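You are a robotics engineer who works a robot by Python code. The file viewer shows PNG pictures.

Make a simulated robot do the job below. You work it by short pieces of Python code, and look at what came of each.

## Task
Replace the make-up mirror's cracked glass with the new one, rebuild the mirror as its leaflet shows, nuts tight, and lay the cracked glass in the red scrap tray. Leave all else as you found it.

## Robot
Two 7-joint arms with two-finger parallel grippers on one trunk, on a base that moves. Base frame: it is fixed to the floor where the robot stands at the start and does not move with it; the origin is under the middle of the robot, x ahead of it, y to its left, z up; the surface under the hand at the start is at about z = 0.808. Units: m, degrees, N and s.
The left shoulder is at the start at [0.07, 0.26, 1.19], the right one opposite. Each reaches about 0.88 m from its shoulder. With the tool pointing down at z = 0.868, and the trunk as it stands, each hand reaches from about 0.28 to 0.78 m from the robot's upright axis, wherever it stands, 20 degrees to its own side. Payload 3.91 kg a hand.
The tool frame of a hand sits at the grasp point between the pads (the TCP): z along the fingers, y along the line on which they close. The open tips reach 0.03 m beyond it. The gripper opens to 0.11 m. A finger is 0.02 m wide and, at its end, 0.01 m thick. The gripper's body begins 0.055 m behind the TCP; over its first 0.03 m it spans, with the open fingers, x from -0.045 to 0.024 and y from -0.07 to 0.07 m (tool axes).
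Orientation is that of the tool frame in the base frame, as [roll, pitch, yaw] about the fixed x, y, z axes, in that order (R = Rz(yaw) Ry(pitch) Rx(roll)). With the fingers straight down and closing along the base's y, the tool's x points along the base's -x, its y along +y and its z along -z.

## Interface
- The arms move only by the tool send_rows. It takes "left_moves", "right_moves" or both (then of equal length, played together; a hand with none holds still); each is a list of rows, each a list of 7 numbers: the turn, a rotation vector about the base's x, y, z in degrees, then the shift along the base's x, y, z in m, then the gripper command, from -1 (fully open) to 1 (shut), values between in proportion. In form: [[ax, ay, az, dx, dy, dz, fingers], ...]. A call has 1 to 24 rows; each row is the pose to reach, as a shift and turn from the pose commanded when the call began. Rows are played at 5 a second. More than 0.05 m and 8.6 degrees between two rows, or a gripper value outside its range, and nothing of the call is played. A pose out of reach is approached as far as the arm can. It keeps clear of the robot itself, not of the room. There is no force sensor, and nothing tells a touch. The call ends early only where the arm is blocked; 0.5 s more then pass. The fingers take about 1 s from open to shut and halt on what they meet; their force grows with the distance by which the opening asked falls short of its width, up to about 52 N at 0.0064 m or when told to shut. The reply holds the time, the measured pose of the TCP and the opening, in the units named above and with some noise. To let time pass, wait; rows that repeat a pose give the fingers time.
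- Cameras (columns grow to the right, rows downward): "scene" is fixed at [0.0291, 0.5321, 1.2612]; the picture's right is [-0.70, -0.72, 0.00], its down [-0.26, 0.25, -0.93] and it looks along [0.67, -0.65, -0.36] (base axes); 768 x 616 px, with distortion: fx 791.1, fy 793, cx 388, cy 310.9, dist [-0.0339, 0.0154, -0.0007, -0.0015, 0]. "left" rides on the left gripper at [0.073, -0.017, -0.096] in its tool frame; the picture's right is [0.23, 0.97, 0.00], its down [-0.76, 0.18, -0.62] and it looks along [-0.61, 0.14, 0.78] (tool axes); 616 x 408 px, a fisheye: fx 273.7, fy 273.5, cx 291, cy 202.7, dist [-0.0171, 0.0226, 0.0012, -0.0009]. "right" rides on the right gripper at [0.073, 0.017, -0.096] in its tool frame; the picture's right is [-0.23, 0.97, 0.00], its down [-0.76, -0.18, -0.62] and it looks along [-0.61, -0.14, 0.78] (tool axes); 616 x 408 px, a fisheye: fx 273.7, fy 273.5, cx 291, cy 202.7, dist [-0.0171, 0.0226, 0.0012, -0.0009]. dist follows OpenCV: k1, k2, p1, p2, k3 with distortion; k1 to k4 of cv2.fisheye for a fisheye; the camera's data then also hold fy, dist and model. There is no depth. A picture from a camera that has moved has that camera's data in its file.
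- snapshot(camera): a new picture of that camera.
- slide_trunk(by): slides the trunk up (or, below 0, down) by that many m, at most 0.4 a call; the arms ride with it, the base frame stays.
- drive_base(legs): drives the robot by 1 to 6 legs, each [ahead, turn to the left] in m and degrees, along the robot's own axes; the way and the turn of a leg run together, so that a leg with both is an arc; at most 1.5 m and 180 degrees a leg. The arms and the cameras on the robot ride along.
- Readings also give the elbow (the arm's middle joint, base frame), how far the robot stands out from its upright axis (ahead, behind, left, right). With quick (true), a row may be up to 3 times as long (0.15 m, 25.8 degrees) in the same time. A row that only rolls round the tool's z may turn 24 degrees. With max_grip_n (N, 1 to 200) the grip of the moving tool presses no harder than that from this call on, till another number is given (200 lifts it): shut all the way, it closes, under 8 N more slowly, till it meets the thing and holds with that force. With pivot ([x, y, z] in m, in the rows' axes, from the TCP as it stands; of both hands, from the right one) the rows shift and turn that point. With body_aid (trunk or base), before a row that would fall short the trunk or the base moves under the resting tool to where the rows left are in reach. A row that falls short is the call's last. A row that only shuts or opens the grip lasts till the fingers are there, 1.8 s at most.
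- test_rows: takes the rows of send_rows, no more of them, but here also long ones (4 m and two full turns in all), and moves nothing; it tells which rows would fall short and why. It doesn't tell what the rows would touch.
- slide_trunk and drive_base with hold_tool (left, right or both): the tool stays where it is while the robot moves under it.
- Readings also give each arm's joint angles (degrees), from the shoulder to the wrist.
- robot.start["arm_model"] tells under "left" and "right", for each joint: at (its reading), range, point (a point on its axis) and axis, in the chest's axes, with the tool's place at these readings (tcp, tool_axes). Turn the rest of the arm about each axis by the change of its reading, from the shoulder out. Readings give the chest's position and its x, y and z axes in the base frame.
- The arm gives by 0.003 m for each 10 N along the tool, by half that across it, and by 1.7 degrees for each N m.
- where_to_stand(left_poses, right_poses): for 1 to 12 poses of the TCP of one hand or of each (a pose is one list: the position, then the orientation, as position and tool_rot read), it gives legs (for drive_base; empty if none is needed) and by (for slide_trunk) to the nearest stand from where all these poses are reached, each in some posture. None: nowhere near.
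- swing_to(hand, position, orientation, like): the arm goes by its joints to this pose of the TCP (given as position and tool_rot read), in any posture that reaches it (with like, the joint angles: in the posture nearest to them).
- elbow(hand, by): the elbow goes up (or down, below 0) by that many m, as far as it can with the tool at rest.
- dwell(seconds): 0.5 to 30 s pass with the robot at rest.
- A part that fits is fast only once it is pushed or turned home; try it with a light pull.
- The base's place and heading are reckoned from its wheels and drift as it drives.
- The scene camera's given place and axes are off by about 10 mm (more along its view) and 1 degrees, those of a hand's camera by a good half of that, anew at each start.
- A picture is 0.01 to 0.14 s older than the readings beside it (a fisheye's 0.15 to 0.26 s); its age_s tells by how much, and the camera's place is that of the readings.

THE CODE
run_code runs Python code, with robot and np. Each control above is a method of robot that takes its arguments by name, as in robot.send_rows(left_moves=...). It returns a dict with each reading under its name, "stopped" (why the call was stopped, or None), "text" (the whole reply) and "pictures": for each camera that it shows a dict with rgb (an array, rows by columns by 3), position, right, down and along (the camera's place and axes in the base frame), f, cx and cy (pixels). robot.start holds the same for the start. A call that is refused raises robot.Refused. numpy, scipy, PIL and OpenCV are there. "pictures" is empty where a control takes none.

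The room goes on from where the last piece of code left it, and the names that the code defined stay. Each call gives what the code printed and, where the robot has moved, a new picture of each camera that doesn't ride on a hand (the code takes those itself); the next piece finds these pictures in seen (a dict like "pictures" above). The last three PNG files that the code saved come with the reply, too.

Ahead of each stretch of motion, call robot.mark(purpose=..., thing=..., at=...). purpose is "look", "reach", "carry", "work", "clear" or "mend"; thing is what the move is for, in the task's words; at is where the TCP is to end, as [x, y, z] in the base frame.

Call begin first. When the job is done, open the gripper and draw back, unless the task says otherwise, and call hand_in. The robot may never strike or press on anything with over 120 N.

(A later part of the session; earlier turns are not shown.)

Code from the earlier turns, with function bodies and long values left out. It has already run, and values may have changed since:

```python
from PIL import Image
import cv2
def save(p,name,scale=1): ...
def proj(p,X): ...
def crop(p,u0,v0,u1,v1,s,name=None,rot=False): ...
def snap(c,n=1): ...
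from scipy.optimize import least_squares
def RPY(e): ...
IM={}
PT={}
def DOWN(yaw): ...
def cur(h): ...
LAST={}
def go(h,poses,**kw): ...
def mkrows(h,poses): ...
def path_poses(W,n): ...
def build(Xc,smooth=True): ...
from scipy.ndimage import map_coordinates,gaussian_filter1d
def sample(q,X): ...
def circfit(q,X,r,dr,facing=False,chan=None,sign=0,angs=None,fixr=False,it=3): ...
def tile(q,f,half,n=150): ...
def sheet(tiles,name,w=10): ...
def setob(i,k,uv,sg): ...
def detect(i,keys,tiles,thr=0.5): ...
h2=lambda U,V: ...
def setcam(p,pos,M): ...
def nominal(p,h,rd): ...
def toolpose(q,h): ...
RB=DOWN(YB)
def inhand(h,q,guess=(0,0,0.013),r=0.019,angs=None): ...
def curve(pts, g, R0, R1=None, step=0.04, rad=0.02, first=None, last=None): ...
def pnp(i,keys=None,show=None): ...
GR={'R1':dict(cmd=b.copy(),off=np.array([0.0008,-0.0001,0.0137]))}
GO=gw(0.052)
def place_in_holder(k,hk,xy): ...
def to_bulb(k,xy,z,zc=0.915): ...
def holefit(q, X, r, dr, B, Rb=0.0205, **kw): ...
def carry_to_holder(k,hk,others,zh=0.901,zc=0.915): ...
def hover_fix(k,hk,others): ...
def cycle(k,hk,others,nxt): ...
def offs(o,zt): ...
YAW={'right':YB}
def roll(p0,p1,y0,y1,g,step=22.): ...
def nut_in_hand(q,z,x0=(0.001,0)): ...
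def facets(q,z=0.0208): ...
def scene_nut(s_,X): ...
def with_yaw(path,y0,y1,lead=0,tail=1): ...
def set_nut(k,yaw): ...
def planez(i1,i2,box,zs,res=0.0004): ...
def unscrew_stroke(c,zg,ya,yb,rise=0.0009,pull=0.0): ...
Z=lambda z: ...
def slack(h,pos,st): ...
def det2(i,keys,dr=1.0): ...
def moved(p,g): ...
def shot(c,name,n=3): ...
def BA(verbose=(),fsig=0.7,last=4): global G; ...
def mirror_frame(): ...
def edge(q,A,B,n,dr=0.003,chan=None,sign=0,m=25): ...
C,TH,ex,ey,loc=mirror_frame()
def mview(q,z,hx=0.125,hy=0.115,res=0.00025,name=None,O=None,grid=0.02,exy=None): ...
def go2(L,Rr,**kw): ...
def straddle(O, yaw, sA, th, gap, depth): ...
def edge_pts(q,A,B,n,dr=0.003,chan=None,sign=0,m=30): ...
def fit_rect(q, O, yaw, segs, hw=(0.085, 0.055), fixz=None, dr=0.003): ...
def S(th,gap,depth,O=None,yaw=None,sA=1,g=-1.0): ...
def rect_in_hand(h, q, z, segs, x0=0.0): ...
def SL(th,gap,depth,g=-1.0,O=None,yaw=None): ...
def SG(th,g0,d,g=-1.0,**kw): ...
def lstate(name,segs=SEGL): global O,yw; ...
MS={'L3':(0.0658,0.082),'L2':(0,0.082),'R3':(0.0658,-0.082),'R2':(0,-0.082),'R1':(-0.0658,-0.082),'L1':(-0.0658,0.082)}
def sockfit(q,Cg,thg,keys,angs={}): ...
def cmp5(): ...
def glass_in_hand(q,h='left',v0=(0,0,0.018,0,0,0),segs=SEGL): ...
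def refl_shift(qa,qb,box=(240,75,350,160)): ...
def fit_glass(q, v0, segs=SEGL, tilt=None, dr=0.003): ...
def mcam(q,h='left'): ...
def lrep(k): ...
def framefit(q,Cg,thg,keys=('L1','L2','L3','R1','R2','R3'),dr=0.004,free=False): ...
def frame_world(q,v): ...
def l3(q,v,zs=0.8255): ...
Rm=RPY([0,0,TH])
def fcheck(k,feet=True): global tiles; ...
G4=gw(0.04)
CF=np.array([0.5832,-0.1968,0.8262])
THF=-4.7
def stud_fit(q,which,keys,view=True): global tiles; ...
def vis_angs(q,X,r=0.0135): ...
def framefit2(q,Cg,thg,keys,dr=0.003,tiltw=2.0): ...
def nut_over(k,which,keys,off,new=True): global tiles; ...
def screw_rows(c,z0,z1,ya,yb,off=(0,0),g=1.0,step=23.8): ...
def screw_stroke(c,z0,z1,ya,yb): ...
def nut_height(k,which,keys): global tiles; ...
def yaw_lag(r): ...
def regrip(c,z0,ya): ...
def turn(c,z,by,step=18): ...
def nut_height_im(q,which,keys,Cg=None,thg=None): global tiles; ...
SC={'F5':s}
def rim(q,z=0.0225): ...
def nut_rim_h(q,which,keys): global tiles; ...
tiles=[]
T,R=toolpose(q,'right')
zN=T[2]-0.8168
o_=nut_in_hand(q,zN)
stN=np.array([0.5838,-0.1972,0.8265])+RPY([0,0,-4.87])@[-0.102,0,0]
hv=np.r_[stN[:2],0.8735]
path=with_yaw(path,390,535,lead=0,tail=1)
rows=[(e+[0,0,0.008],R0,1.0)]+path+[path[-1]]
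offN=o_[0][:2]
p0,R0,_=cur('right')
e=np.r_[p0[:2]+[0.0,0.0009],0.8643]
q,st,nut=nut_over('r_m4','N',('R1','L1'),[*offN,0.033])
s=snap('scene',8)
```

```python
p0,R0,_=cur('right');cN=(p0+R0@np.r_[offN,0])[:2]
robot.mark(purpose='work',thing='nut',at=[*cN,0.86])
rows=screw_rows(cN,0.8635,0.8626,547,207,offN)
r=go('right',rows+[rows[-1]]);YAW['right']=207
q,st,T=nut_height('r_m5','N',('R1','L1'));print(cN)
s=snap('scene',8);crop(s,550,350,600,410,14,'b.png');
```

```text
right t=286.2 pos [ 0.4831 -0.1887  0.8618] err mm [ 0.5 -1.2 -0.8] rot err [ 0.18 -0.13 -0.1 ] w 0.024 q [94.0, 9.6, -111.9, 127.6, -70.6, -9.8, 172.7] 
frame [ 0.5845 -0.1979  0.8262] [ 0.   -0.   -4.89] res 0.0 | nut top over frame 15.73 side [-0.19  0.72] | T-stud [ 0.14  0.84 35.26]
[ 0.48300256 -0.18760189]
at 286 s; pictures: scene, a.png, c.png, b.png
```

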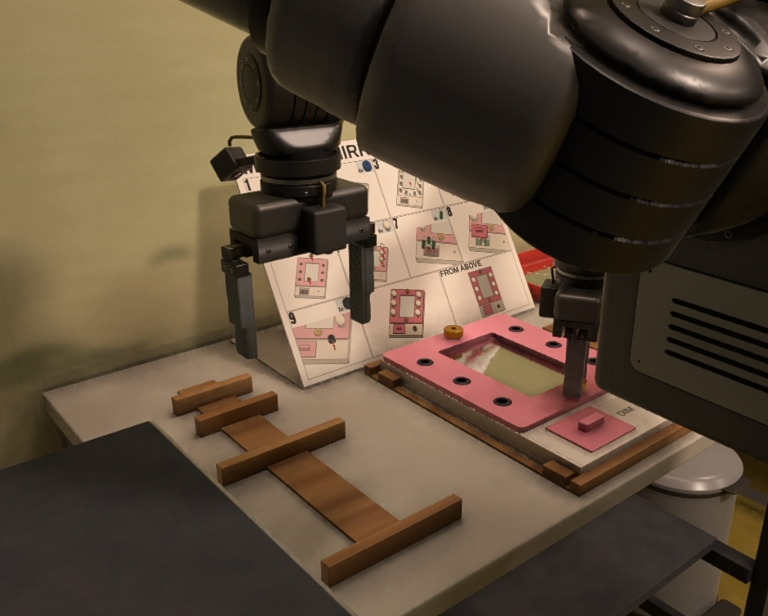

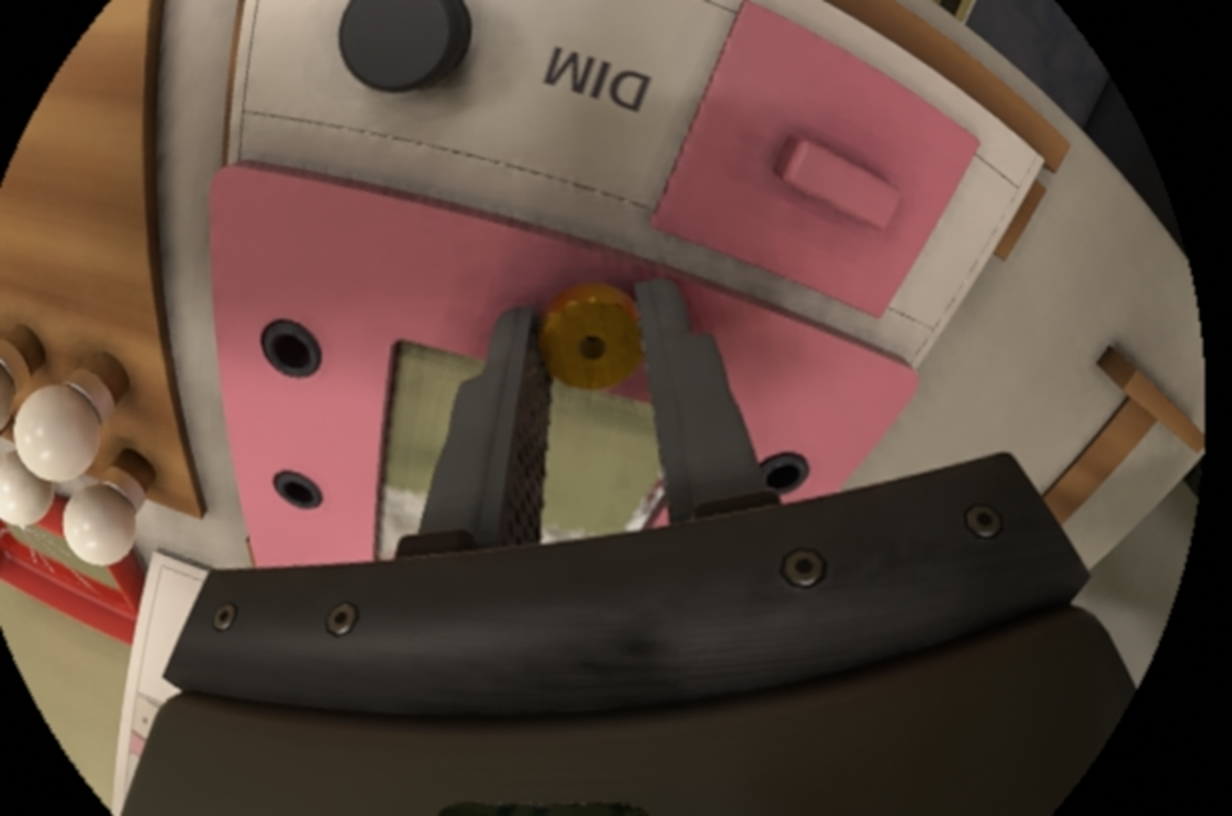

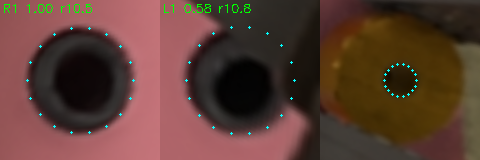

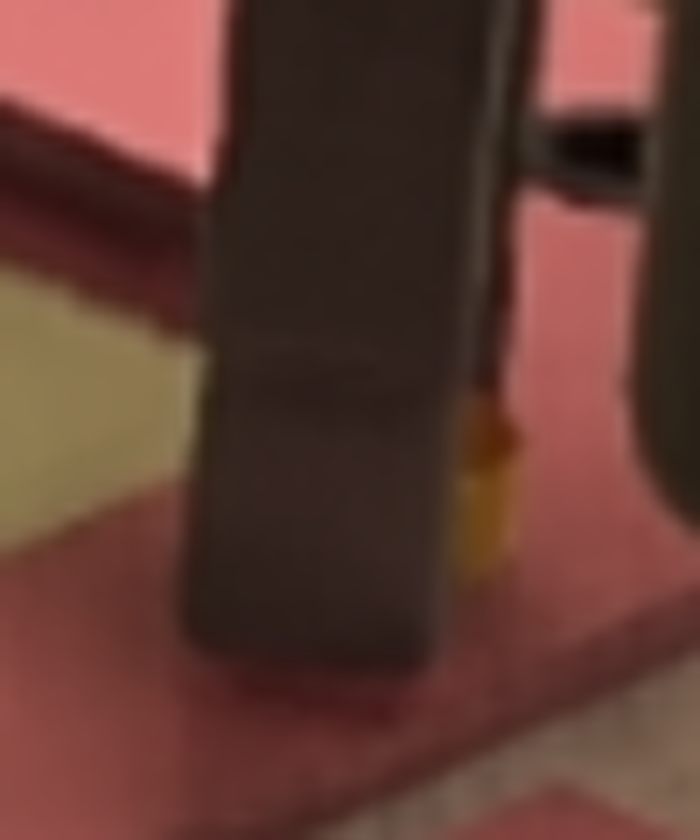

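```python
def nutN_h(k,new=True):
    global tiles
    q=shot('right',k,8) if new else IM[k]['q'];T,R=toolpose(q,'right')
    v=np.r_[0.5845,-0.1975,0.8263,-4.9]
    for it in range(3):
        D=[];keys=('R1','R2','L1');M=np.array([np.r_[MS[kk],0] for kk in keys])
        for kk,m in zip(keys,M):
            f=circfit(q,v[:3]+RPY([0,0,v[3]])@m,0.0105,0.004 if it==0 else 0.002,chan=[1,0,0],sign=1,angs=np.arange(95,250,4) if kk=='L1' else None,fixr=kk=='L1');D.append(f['uv'])
            if it==2: tiles.append(tile(q,f,0.016,160))
        s_=least_squares(lambda v:(proj(q,v[:3]+M@RPY([0,0,v[3]]).T)-np.array(D)).ravel(),v,x_scale=[1e-3]*3+[.3]);v=s_.x
    st=v[:3]+RPY([0,0,v[3]])@[-0.102,0,0]
    f=circfit(q,st+[0,0,0.013],0.0032,0.0027,chan=[1,1,-1],sign=1);tiles.append(tile(q,f,0.016,160))
    d=f['X']-q['position'];t=((st-q['position'])[:2]@d[:2])/(d[:2]@d[:2]);X=q['position']+t*d
    print(k,'frame',v.round(4),'res',np.abs(s_.fun).max().round(2),'| nut top %.2f'%((X-st)[2]*1000),'side',((X-st)[:2]*1000).round(2),'T-stud',((T-st)*1000).round(2));return (X-st)[2]*1000
tiles=[];hs=[nutN_h('r_m5',False)]
cN=np.array([0.4830,-0.1880])
for i,(z0,z1) in enumerate([(0.8622,0.8613),(0.8613,0.8604),(0.8604,0.8597)]):
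    screw_stroke(cN,z0,z1,548,210);hs.append(nutN_h('r_m%d'%(6+i)))
    if not 0.4<hs[-2]-hs[-1]<1.7: break
sheet(tiles,'b.png',4);save(IM['r_m%d'%(6+i)]['q'],'a.png',2)
```

```text
r_m5 frame [ 0.5845 -0.1977  0.8261 -4.7686] res 0.09 | nut top 15.98 side [-0.22  0.81] T-stud [ 0.17  0.95 35.41]
right t=290.8 pos [ 0.4835 -0.1889  0.8639] err mm [ 0.5 -0.9  1.7] rot err [ 0.23 -0.17  0.2 ] w 0.0246 q [98.8, 7.7, -117.6, 127.8, -63.5, -8.8, -168.2] 
right t=294.2 pos [ 0.4826 -0.1882  0.8624] err mm [-0.4 -0.2  1.1] rot err [ 0.29 -0.3   0.  ] w 0.0246 q [93.8, 9.8, -111.3, 127.4, -71.0, -9.5, 169.4] 
r_m6 frame [ 0.5835 -0.2042  0.8258 -8.4366] res 0.06 | nut top 15.15 side [-0.27  0.84] T-stud [ 0.44  1.24 36.81]
right t=299.2 pos [ 0.4819 -0.1888  0.8604] err mm [-1.1 -0.8 -0.9] rot err [ 0.11 -0.09 -0.2 ] w 0.0243 q [97.9, 7.4, -118.7, 127.1, -62.7, -9.8, -168.6] 
right t=302.8 pos [ 0.4821 -0.1889  0.8603] err mm [-0.9 -0.9 -0.1] rot err [ 0.26  0.15 -0.1 ] w 0.0243 q [93.1, 9.7, -112.5, 126.7, -70.0, -10.4, 168.6] 
r_m7 frame [ 0.5843 -0.1974  0.8262 -4.7254] res 0.05 | nut top 14.07 side [-0.24  0.72] T-stud [-0.5   0.41 34.4 ]
right t=307.6 pos [ 0.481  -0.1897  0.8611] err mm [-2.  -1.7  0.7] rot err [ 0.11 -0.09  0.  ] w 0.024 q [99.1, 6.7, -120.3, 127.3, -60.9, -9.7, -168.5] 
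right t=311.1 pos [ 0.483  -0.1887  0.8598] err mm [ 0.  -0.7  0.1] rot err [-0.1   0.17 -0.3 ] w 0.024 q [93.5, 9.1, -113.2, 126.6, -69.6, -10.2, 169.1] 
r_m8 frame [ 0.5853 -0.2002  0.826  -6.4424] res 0.05 | nut top 12.93 side [-0.22  0.69] T-stud [-1.11  0.17 33.83]
at 311 s; pictures: scene, b.png, a.png
```

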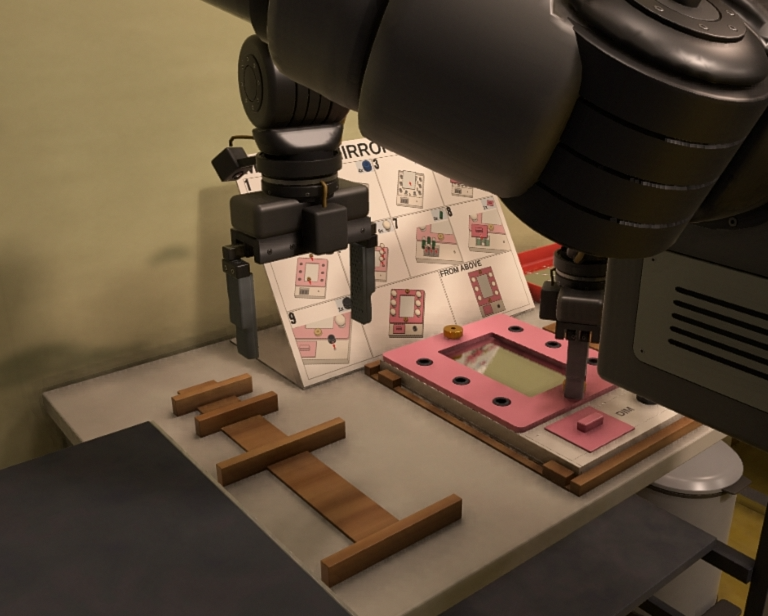

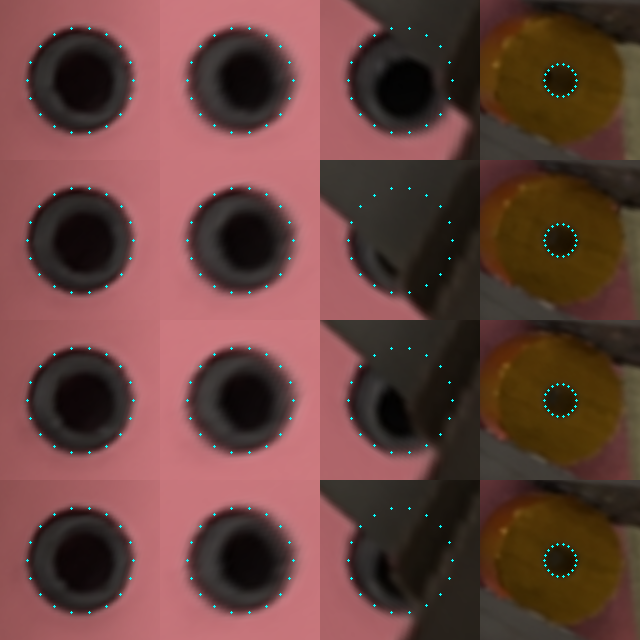

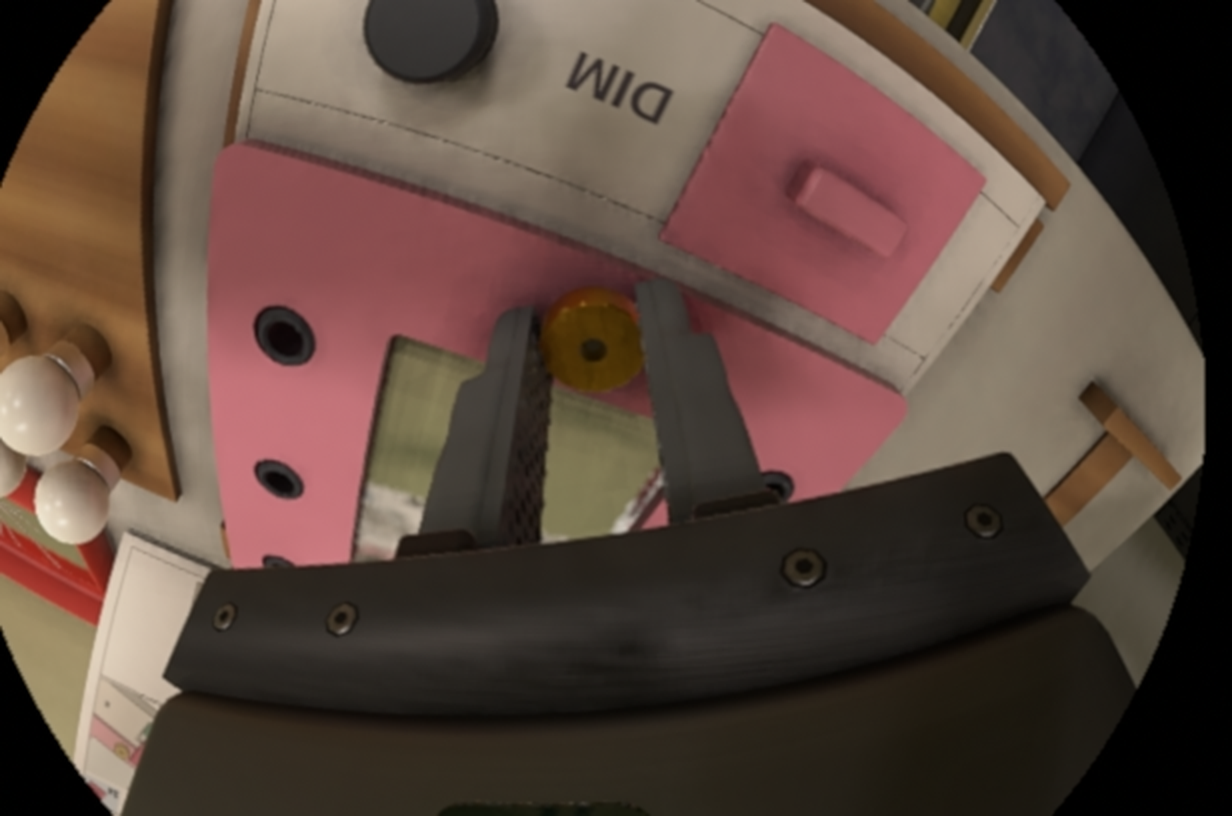

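```python
regrip(cN,0.8596,548);w0=LAST['right_gripper_width']
rows=screw_rows(cN,0.8596,0.8593,548,210,step=21.2)
r=go('right',rows+[rows[-1]]);YAW['right']=210;print('lag',yaw_lag(r),'w',w0,r['right_gripper_width'])
tiles=[];hs.append(nutN_h('r_m9'));sheet(tiles,'b.png',4);save(IM['r_m9']['q'],'a.png',2);print(np.round(np.diff(hs),2))
```

```text
right t=315.4 pos [ 0.4822 -0.188   0.8593] err mm [-0.8  0.  -0.3] rot err [ 0.23 -0.17  0.3 ] w 0.0246 q [99.3, 6.6, -120.7, 127.3, -60.4, -9.9, -168.7] 
right t=319.1 pos [ 0.4825 -0.1878  0.8591] err mm [-0.5  0.2 -0.2] rot err [-0.14  0.04  0.1 ] w 0.0246 q [93.8, 9.3, -112.4, 126.9, -70.2, -9.6, 169.0] 
lag 0.10000000000002274 w 0.0246 0.0246
r_m9 frame [ 0.5838 -0.2012  0.8256 -6.9892] res 0.12 | nut top 12.46 side [-0.24  0.75] T-stud [-0.16  0.98 33.68]
[-0.83 -1.07 -1.14 -0.47]
at 319 s; pictures: scene, b.png, a.png
```

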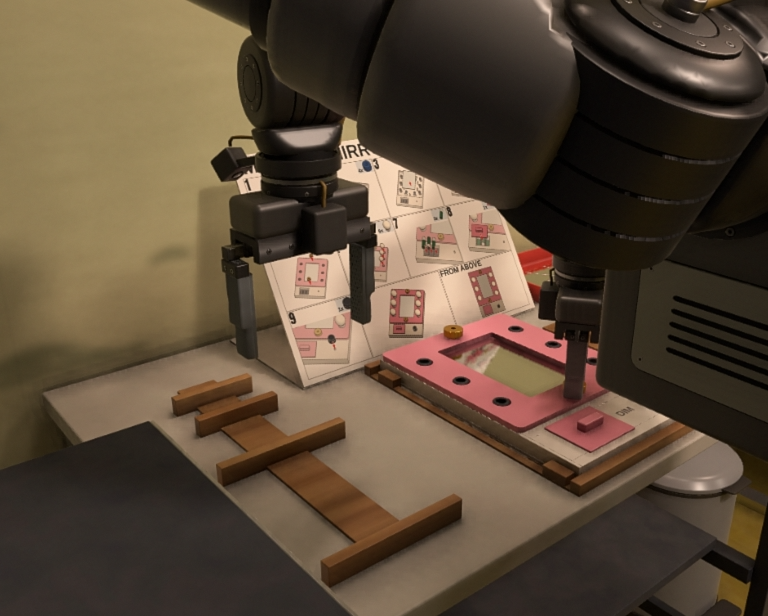

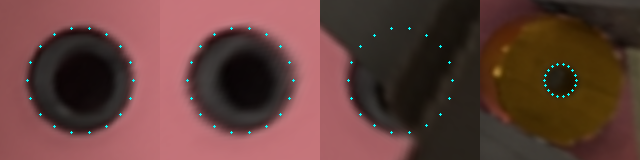

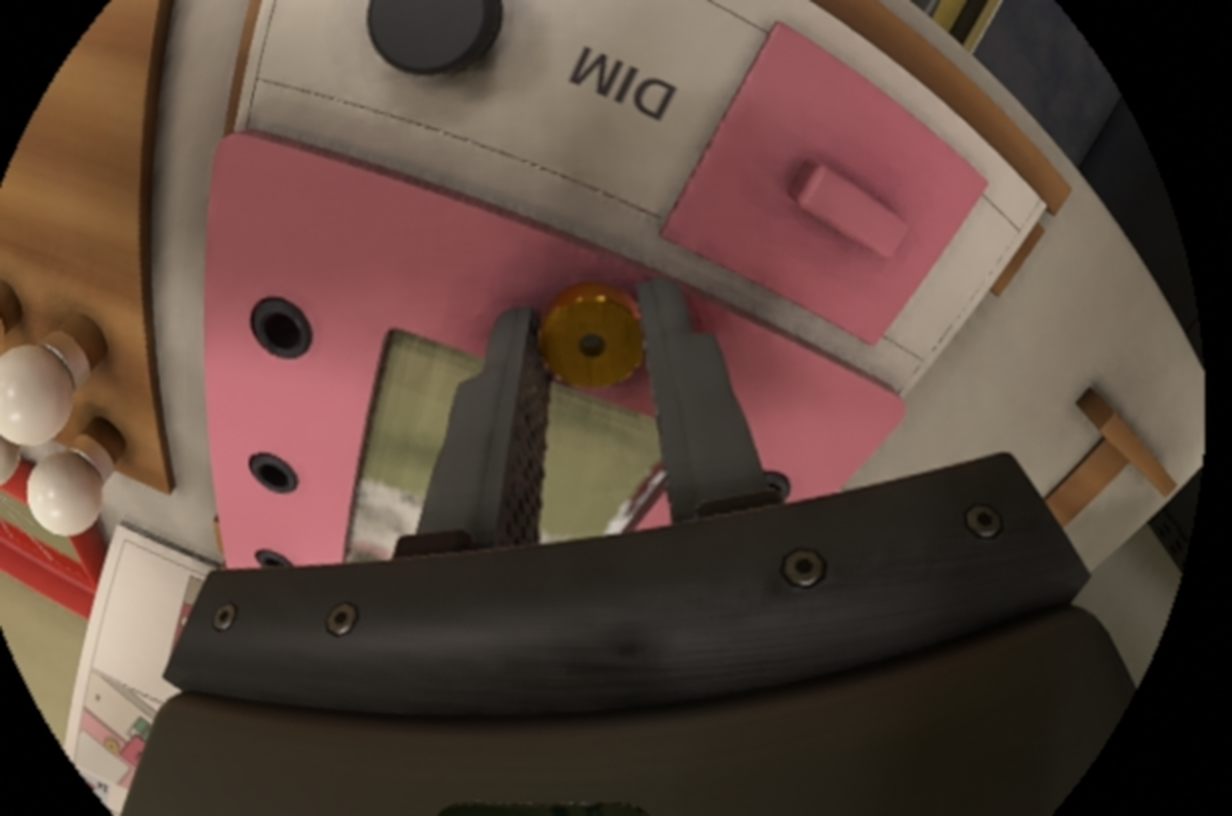

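```python
def edges_of(q,v,specs):
    Rf=RPY(v[3:]) if len(v)==6 else RPY([0,0,v[3]]);out=[]
    for nm,ax,val,a,b,sg in specs:
        n=Rf[:,ax];t=Rf[:,1-ax]
        out.append((nm,edge(q,v[:3]+n*val+t*a,v[:3]+n*val+t*b,n,dr=0.003,chan=[1,-0.6,0],sign=sg)))
    print(out)
tiles=[]
m=mcam(IM['l_f4']['q']);v,res=framefit(m,[-0.002,-0.081,-0.046],0,free=True)
edges_of(m,v,[('outL',1,0.110,-0.08,0.07,-1),('winL',1,0.05,-0.06,0.06,1),('winR',1,-0.05,-0.02,0.06,-1),('outR',1,-0.11,-0.04,0.08,1),('winF',0,0.08,-0.04,0.04,1),('winN',0,-0.08,0.0,0.04,-1),('outF',0,0.12,-0.07,0.0,-1)])
q_=IM['r_n6']['q'];v,res=framefit2(q_,CF,THF,('R2','R3','L3'))
edges_of(q_,v,[('outL',1,0.110,0.04,0.1,-1),('winL',1,0.05,0.03,0.07,1),('winR',1,-0.05,0.0,0.07,-1),('outR',1,-0.11,0,0.1,1),('winF',0,0.08,-0.04,0.04,1),('outF',0,0.12,0.05,0.1,-1)])
q_=IM['r_m3']['q'];v,res=framefit2(q_,CF,THF,('R1','L1'))
edges_of(q_,v,[('outL',1,0.110,-0.11,-0.03,-1),('outR',1,-0.11,-0.11,0.0,1),('outN',0,-0.12,-0.1,0.1,1)])
save(IM['hovH11']['q'],'a.png',2);save(IM['gL1']['q'],'b.png',2);save(IM['gR2']['q'],'c.png',2)
print({k:(GR[k]['cmd'].round(4),GR[k]['off'].round(4)) for k in GR})
```

```text
[('outL', (np.float64(-0.08), -0.09, 1.0)), ('winL', (np.float64(0.0), 0.02, 0.6)), ('winR', (np.float64(0.16), 0.0, 1.0)), ('outR', (np.float64(-0.08), 0.13, 0.96)), ('winF', (np.float64(-0.27), -0.09, 1.0)), ('winN', (np.float64(0.28), -0.0, 0.8)), ('outF', (np.float64(-0.22), -0.1, 0.96))]
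[('outL', (np.float64(-0.08), 0.08, 1.0)), ('winL', (np.float64(-0.24), -0.14, 0.92)), ('winR', (np.float64(0.13), 0.11, 1.0)), ('outR', (np.float64(-0.02), 0.25, 0.92)), ('winF', (np.float64(-0.32), 0.01, 0.72)), ('outF', (np.float64(-0.25), -0.18, 1.0))]
[('outL', (np.float64(-0.26), -0.13, 0.84)), ('outR', (np.float64(-0.25), 0.03, 0.76)), ('outN', (np.float64(0.21), -0.02, 1.0))]
{'R1': (array([ 0.5146, -0.2717,  0.866 ]), array([ 0.0008, -0.0001,  0.0137])), 'R3': (array([ 0.6465, -0.2829,  0.866 ]), array([ 0.0022, -0.0001,  0.013 ])), 'R2': (array([ 0.5806, -0.2775,  0.866 ]), array([ 0.0007, -0.0002,  0.0132])), 'L3': (array([ 0.6595, -0.1199,  0.866 ]), array([ 0.0005, -0.0003,  0.013 ])), 'L2': (array([ 0.5938, -0.1146,  0.866 ]), array([0.0002, 0.0001, 0.0133])), 'L1': (array([ 0.528 , -0.1092,  0.866 ]), array([ 0.    , -0.    ,  0.0133]))}
at 319 s; pictures: a.png, b.png, c.png
```

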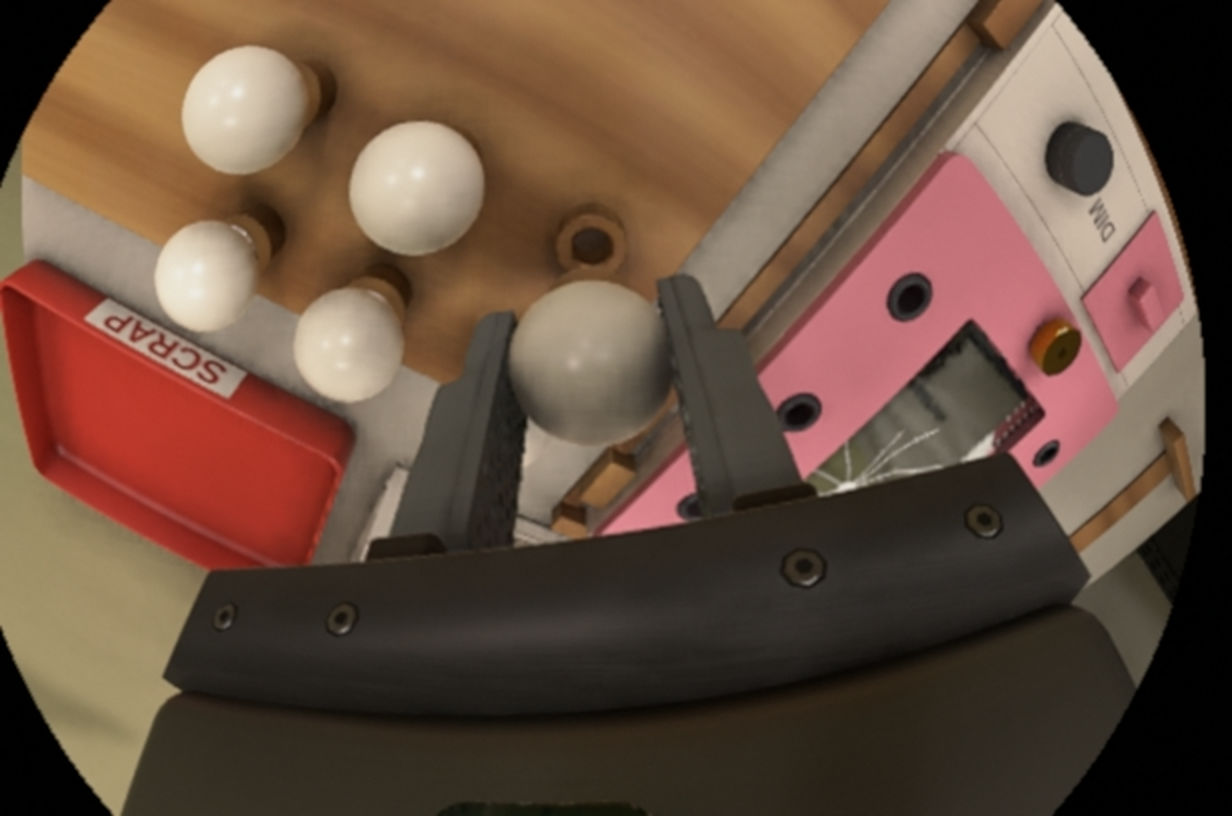

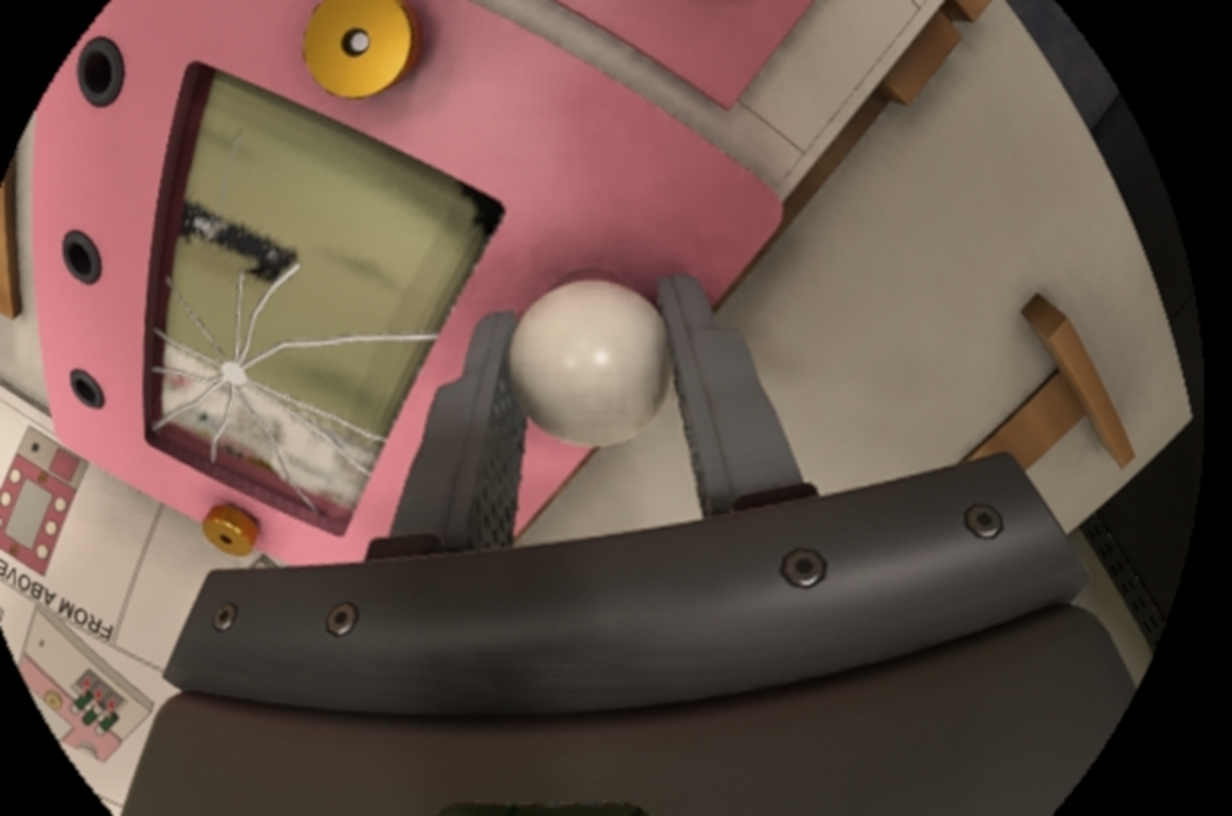

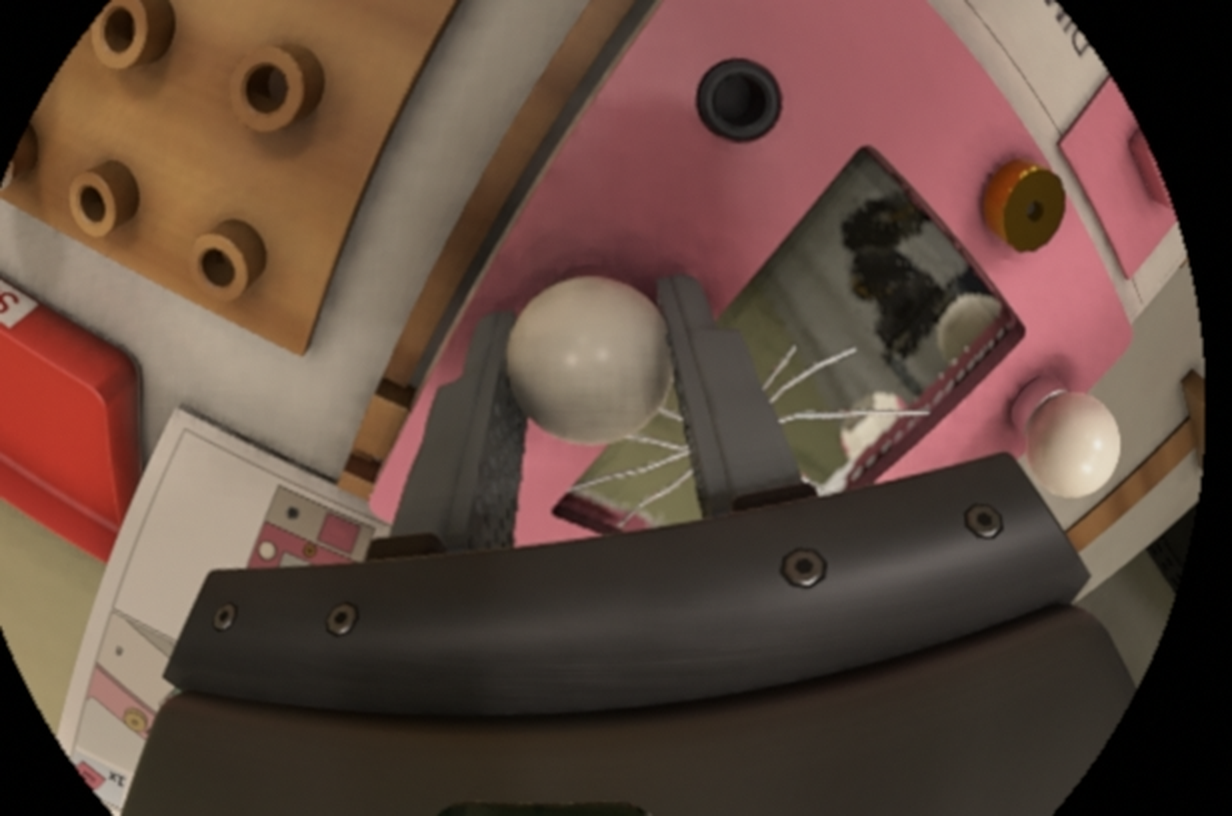

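```python
GM=np.zeros((408,616),np.uint8)
cv2.fillPoly(GM,[np.array([(70,408),(76,335),(100,280),(178,262),(192,255),(214,186),(226,180),(232,150),(256,148),(270,134),(296,130),(322,133),(348,132),(362,158),(378,160),(404,232),(508,220),(552,286),(580,340),(580,408)])],1)
def ffit(q,v0,holes,bulbs,dr=0.004,name=None):
    P=[];N=[]
    for ax,val,L,sg in((1,0.1099,0.108,-1),(0,0.1198,0.098,-1),(1,0.04985,0.072,1),(0,0.0797,0.043,1)):
        for sd in(1,-1):
            for t in np.arange(-L,L,0.003):
                p=np.zeros(3);p[ax]=sd*val;p[1-ax]=t;n=np.zeros(3);n[ax]=sd*sg;P.append(p);N.append(n)   # n points into the pink
    for k in holes:
        for a in np.radians(np.arange(0,360,15)):
            n=np.array([np.cos(a),np.sin(a),0]);P.append(np.r_[MS[k],0]+0.0105*n);N.append(n)
    P=np.array(P);N=np.array(N);v=np.array(v0,float);c=q['position']
    for it in range(4):
        Rf=RPY(v[3:]);X=v[:3]+P@Rf.T;n=N@Rf.T;uv=proj(q,X)
        ok=(uv[:,0]>3)&(uv[:,0]<612)&(uv[:,1]>6)&(uv[:,1]<404)&(np.hypot(uv[:,0]-q['cx'],uv[:,1]-q['cy'])<300)
        ok[ok]&=GM[uv[ok,1].astype(int),uv[ok,0].astype(int)]==0
        d=X-c;d/=np.linalg.norm(d,axis=1)[:,None]
        for b,r_ in [(np.r_[MS[k],0.027],0.023) for k in bulbs]+[(np.r_[MS[k],0.006],0.017) for k in bulbs]+[(np.array([s*0.102,0,0.006]),0.018) for s in(1,-1)]:
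            w=v[:3]+Rf@b-c;ok&=np.linalg.norm(w-(d@w)[:,None]*d,axis=1)>r_
        dd=[dr,dr*0.6,0.0018,0.0015][it];rr=np.linspace(-dd,dd,61)
        g=gaussian_filter1d(sample(q,X[ok][:,None,:]+n[ok][:,None,:]*rr[None,:,None])@np.array([1,-0.55,0]),0.00015/(rr[1]-rr[0])+0.5,axis=1,order=1,mode='nearest')
        j=g.argmax(1);good=(j>1)&(j<59)&(g.max(1)>0.3*np.median(g.max(1)))
        E=(X[ok]+n[ok]*rr[j][:,None])[good];D=E-c;Pk,Nk=P[ok][good],N[ok][good]
        sig=np.linalg.norm(D,axis=1)**2/np.abs(D[:,2])/q['f']*0.22
        def f(v):
            Rf=RPY(v[3:]);Y=c+D*(((v[:3]-c)@Rf[:,2])/(D@Rf[:,2]))[:,None]
            return np.r_[(((Y-v[:3])@Rf-Pk)*Nk).sum(1)/sig,np.repeat(v[3:5]/0.25,4)]
        s_=least_squares(f,v,loss='cauchy',f_scale=[4,2,1.5,1.5][it],x_scale=[1e-3]*3+[.3]*3);v=s_.x
    inl=np.abs(s_.fun[:-8])<2.5
    if name:
        im=cv2.resize(q['rgb'],None,fx=2,fy=2,interpolation=cv2.INTER_CUBIC)
        for u,i_ in zip(proj(q,E),inl): cv2.circle(im,(int(u[0]*2+.5),int(u[1]*2+.5)),1,(0,255,0) if i_ else (0,0,255),-1)
        Image.fromarray(im).save(name)
    return v,int(inl.sum()),round(float(inl.mean()),2)
def ball_vs_socket(q,v,k,zt=None):
    # ball centre in the frame's axes, relative to hole k; depth by its size and by the axis of the hole
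    T,R=toolpose(q,'right');o=inhand('right',q);Rf=RPY(v[3:]);H=v[:3]+Rf@np.r_[MS[k],0]
    B1=(T+R@o[0]-H)@Rf;B2=(T+R@offs(o,0.0133 if zt is None else zt)-H)@Rf
    return (B1*1000).round(2),(B2*1000).round(2),o[0]
ALLB=['L1','L2','L3','R1','R2','R3']
for nm,k,seated,sv in(('gL1','L1',['L1'],'a.png'),('gL2','L2',['L1','L2'],None),('gL3','L3',['L1','L2','L3'],'b.png'),('gR2','R2',['L1','L2','L3','R2'],'c.png')):
    q_=IM[nm]['q'];T,R=toolpose(q_,'right');c0=np.r_[(T-Rm@np.r_[MS[k],0])[:2],T[2]-0.0402]
    v,n_,fr=ffit(q_,np.r_[c0,0,0,TH+(0.6 if 0 else 0)],[h for h in ALLB if h not in seated],seated,name=sv);print(nm,v.round(4),n_,fr,ball_vs_socket(q_,v,k))
```

```text
gL1 [ 0.5839 -0.1975  0.8259 -0.0546 -0.0283 -4.8953] 278 0.96 (array([ 0.31,  0.31, 27.39]), array([ 0.  ,  0.1 , 27.99]), array([-0.0002, -0.0002,  0.014 ]))
gL2 [ 0.584  -0.1976  0.8258  0.0317 -0.2371 -4.9103] 205 0.96 (array([ 0.35,  0.41, 26.89]), array([-0.24,  0.09, 27.91]), array([-0.0001, -0.0002,  0.0145]))
gL3 [ 0.5839 -0.1976  0.8261  0.0871  0.0228 -4.878 ] 128 0.96 (array([ 0.25,  0.1 , 27.35]), array([ 1.14,  0.6 , 25.82]), array([ 0.0014, -0.    ,  0.0115]))
gR2 [ 0.5838 -0.1976  0.8266 -0.3131  0.1886 -5.0342] 140 0.75 (array([ 0.33,  0.39, 26.82]), array([ 0.6 ,  0.58, 26.4 ]), array([ 0.0013, -0.0001,  0.0128]))
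at 319 s; pictures: a.png, b.png, c.png
```

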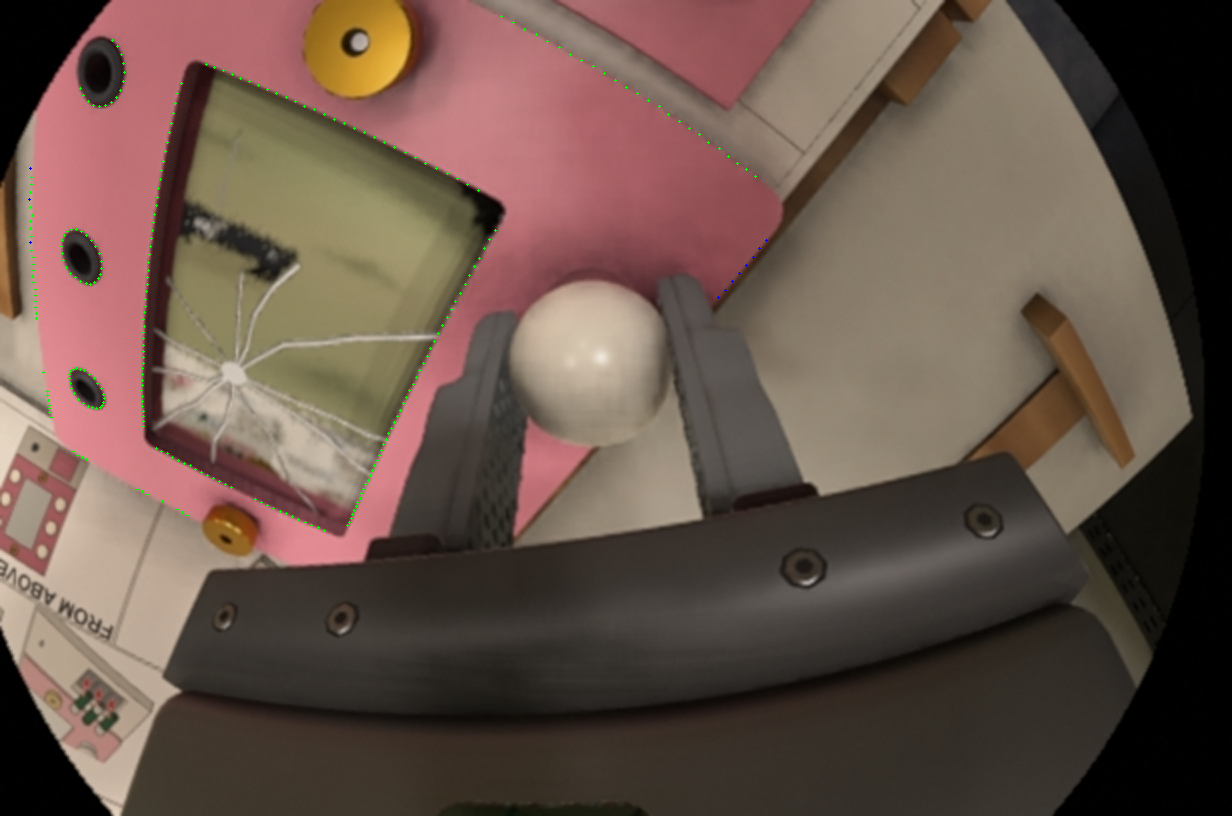

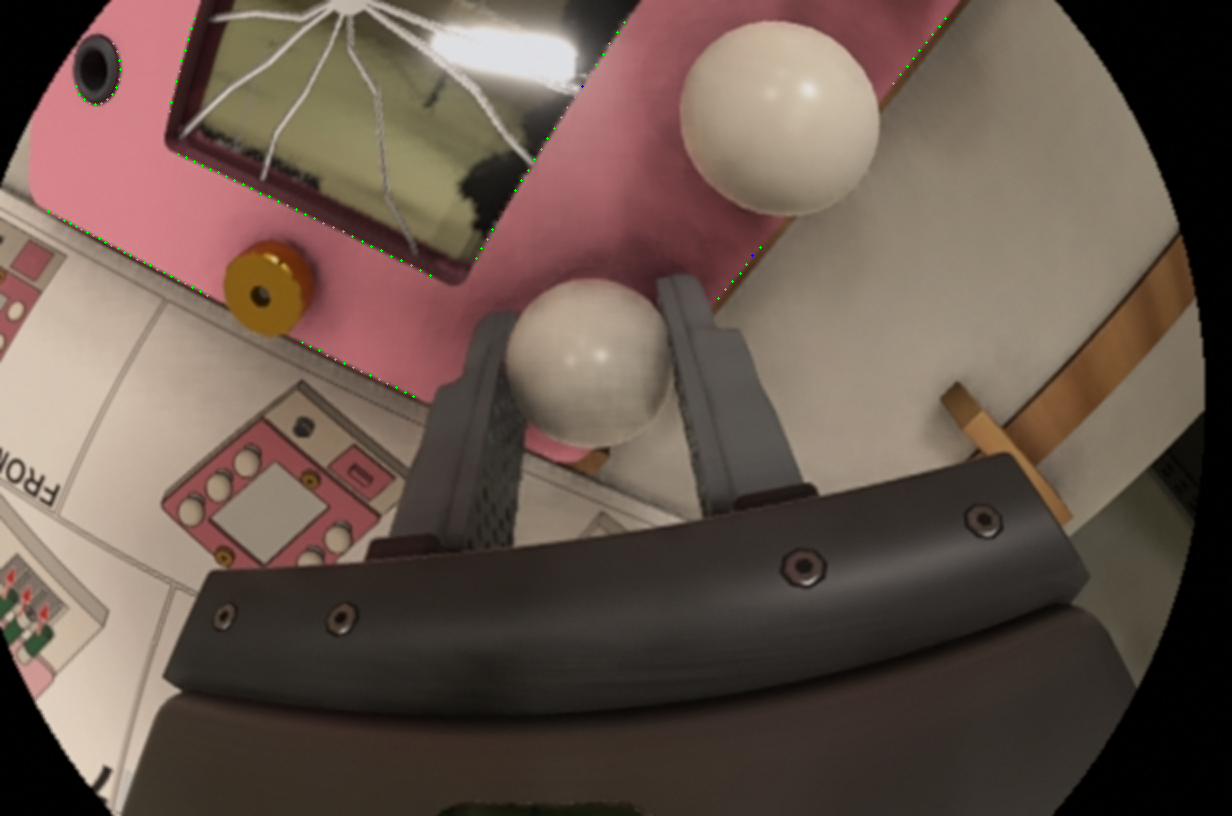

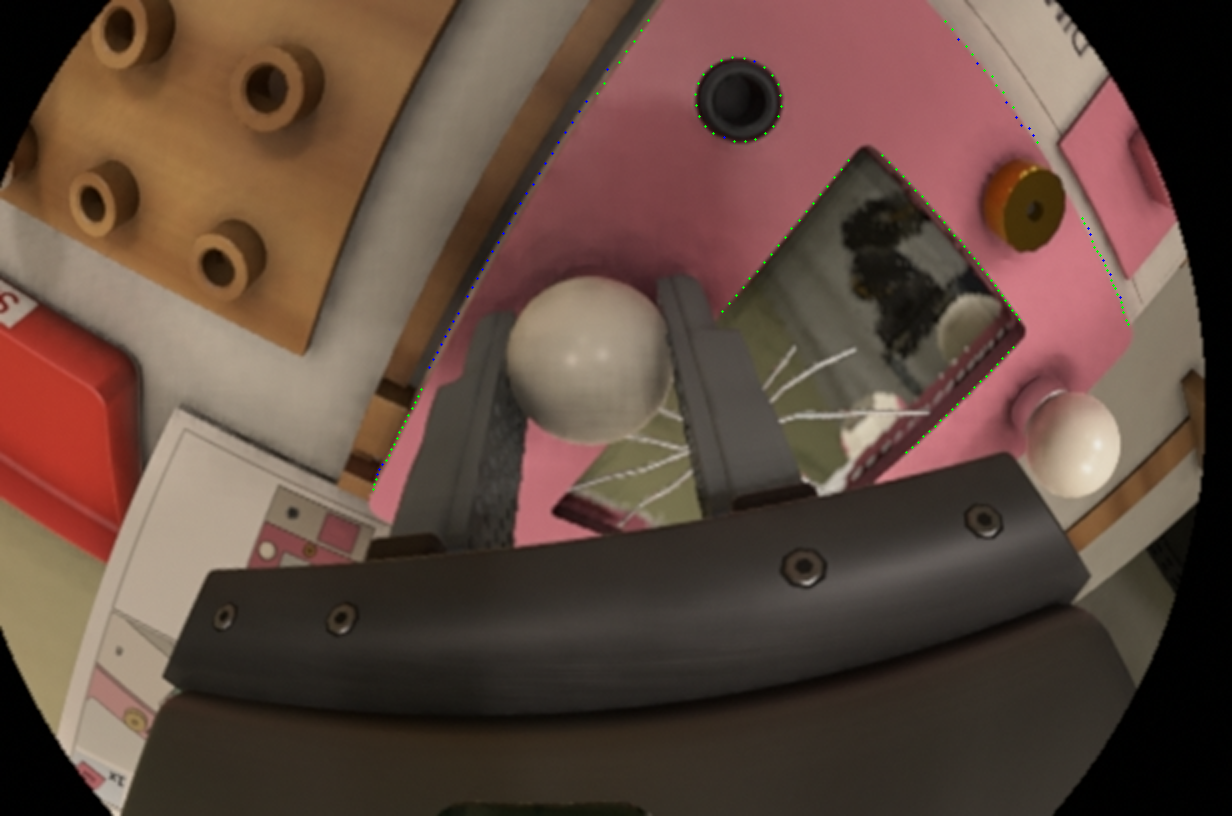

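```python
p0,R0,_=cur('right')
robot.mark(purpose='clear',thing='nut',at=(p0+[0,0,0.02]).tolist())
r=go('right',[(p0,R0,G4)])
HB={'L1':'H11','L2':'H21','L3':'H22','R2':'H12','R3':'H23','R1':'H13'}
BP={k:np.r_[(PT['B'+h] if h not in('H22','H23') else PT[h]+[0.0007,0,0])[:2],0.845] for k,h in HB.items()}
def reach_bulb(k,zc=0.915,g0=GO):
    p0,R0,_=cur('right');b=BP[k]+[0,0,0.013]
    robot.mark(purpose='reach',thing='bulb',at=b.tolist())
    path=curve([p0,np.r_[p0[:2],zc],np.r_[b[:2],zc],b+[0,0,0.008]],(g0,GO),R0,RB,rad=0.014)
    r=go('right',path+[(b,RB,GO),(b,RB,GO)]);YAW['right']=220.5
    q=shot('right','pre'+k,4);o=inhand('right',q);print(k,'ball in open hand',(o[0]*1000).round(1),o[2]);return q,o
q,o=reach_bulb('L1',g0=G4);save(q,'a.png',2)
s=snap('scene',16);SC['N']=s
Image.fromarray(np.hstack([crop(IM['scene2']['raw'],550,365,600,405,12),crop(s,550,365,600,405,12)])).save('b.png')
print(scene_nut(IM['scene2']['raw'],np.r_[cN,0.838]),scene_nut(IM['scene1']['raw'],np.r_[cN,0.838]),scene_nut(s,np.r_[cN,0.838]))
```

```text
right t=319.6 pos [ 0.4831 -0.1869  0.8596] err mm [0.1 1.1 0.3] rot err [-0.14  0.04  0.  ] w 0.0403 q [93.8, 9.2, -112.4, 126.8, -70.2, -9.6, 169.1] 
right t=322.4 pos [ 0.5586 -0.3863  0.8573] err mm [ 0.4 -0.8 -0.7] rot err [0.29 0.12 0.  ] w 0.0518 q [97.2, 40.0, -118.5, 115.2, -65.8, -4.7, 116.2] 
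L1 ball in open hand [-2.7  0.7 13. ] 0.76
Traceback (most recent call last):
  File "code144", line 16, in <module>
    print(scene_nut(IM['scene2']['raw'],np.r_[cN,0.838]),scene_nut(IM['scene1']['raw'],np.r_[cN,0.838]),scene_nut(s,np.r_[cN,0.838]))
                                                                   ~~~~~~~~~~~~^^^^^^^
KeyError: 'raw'
at 322 s; pictures: scene, a.png, b.png
```

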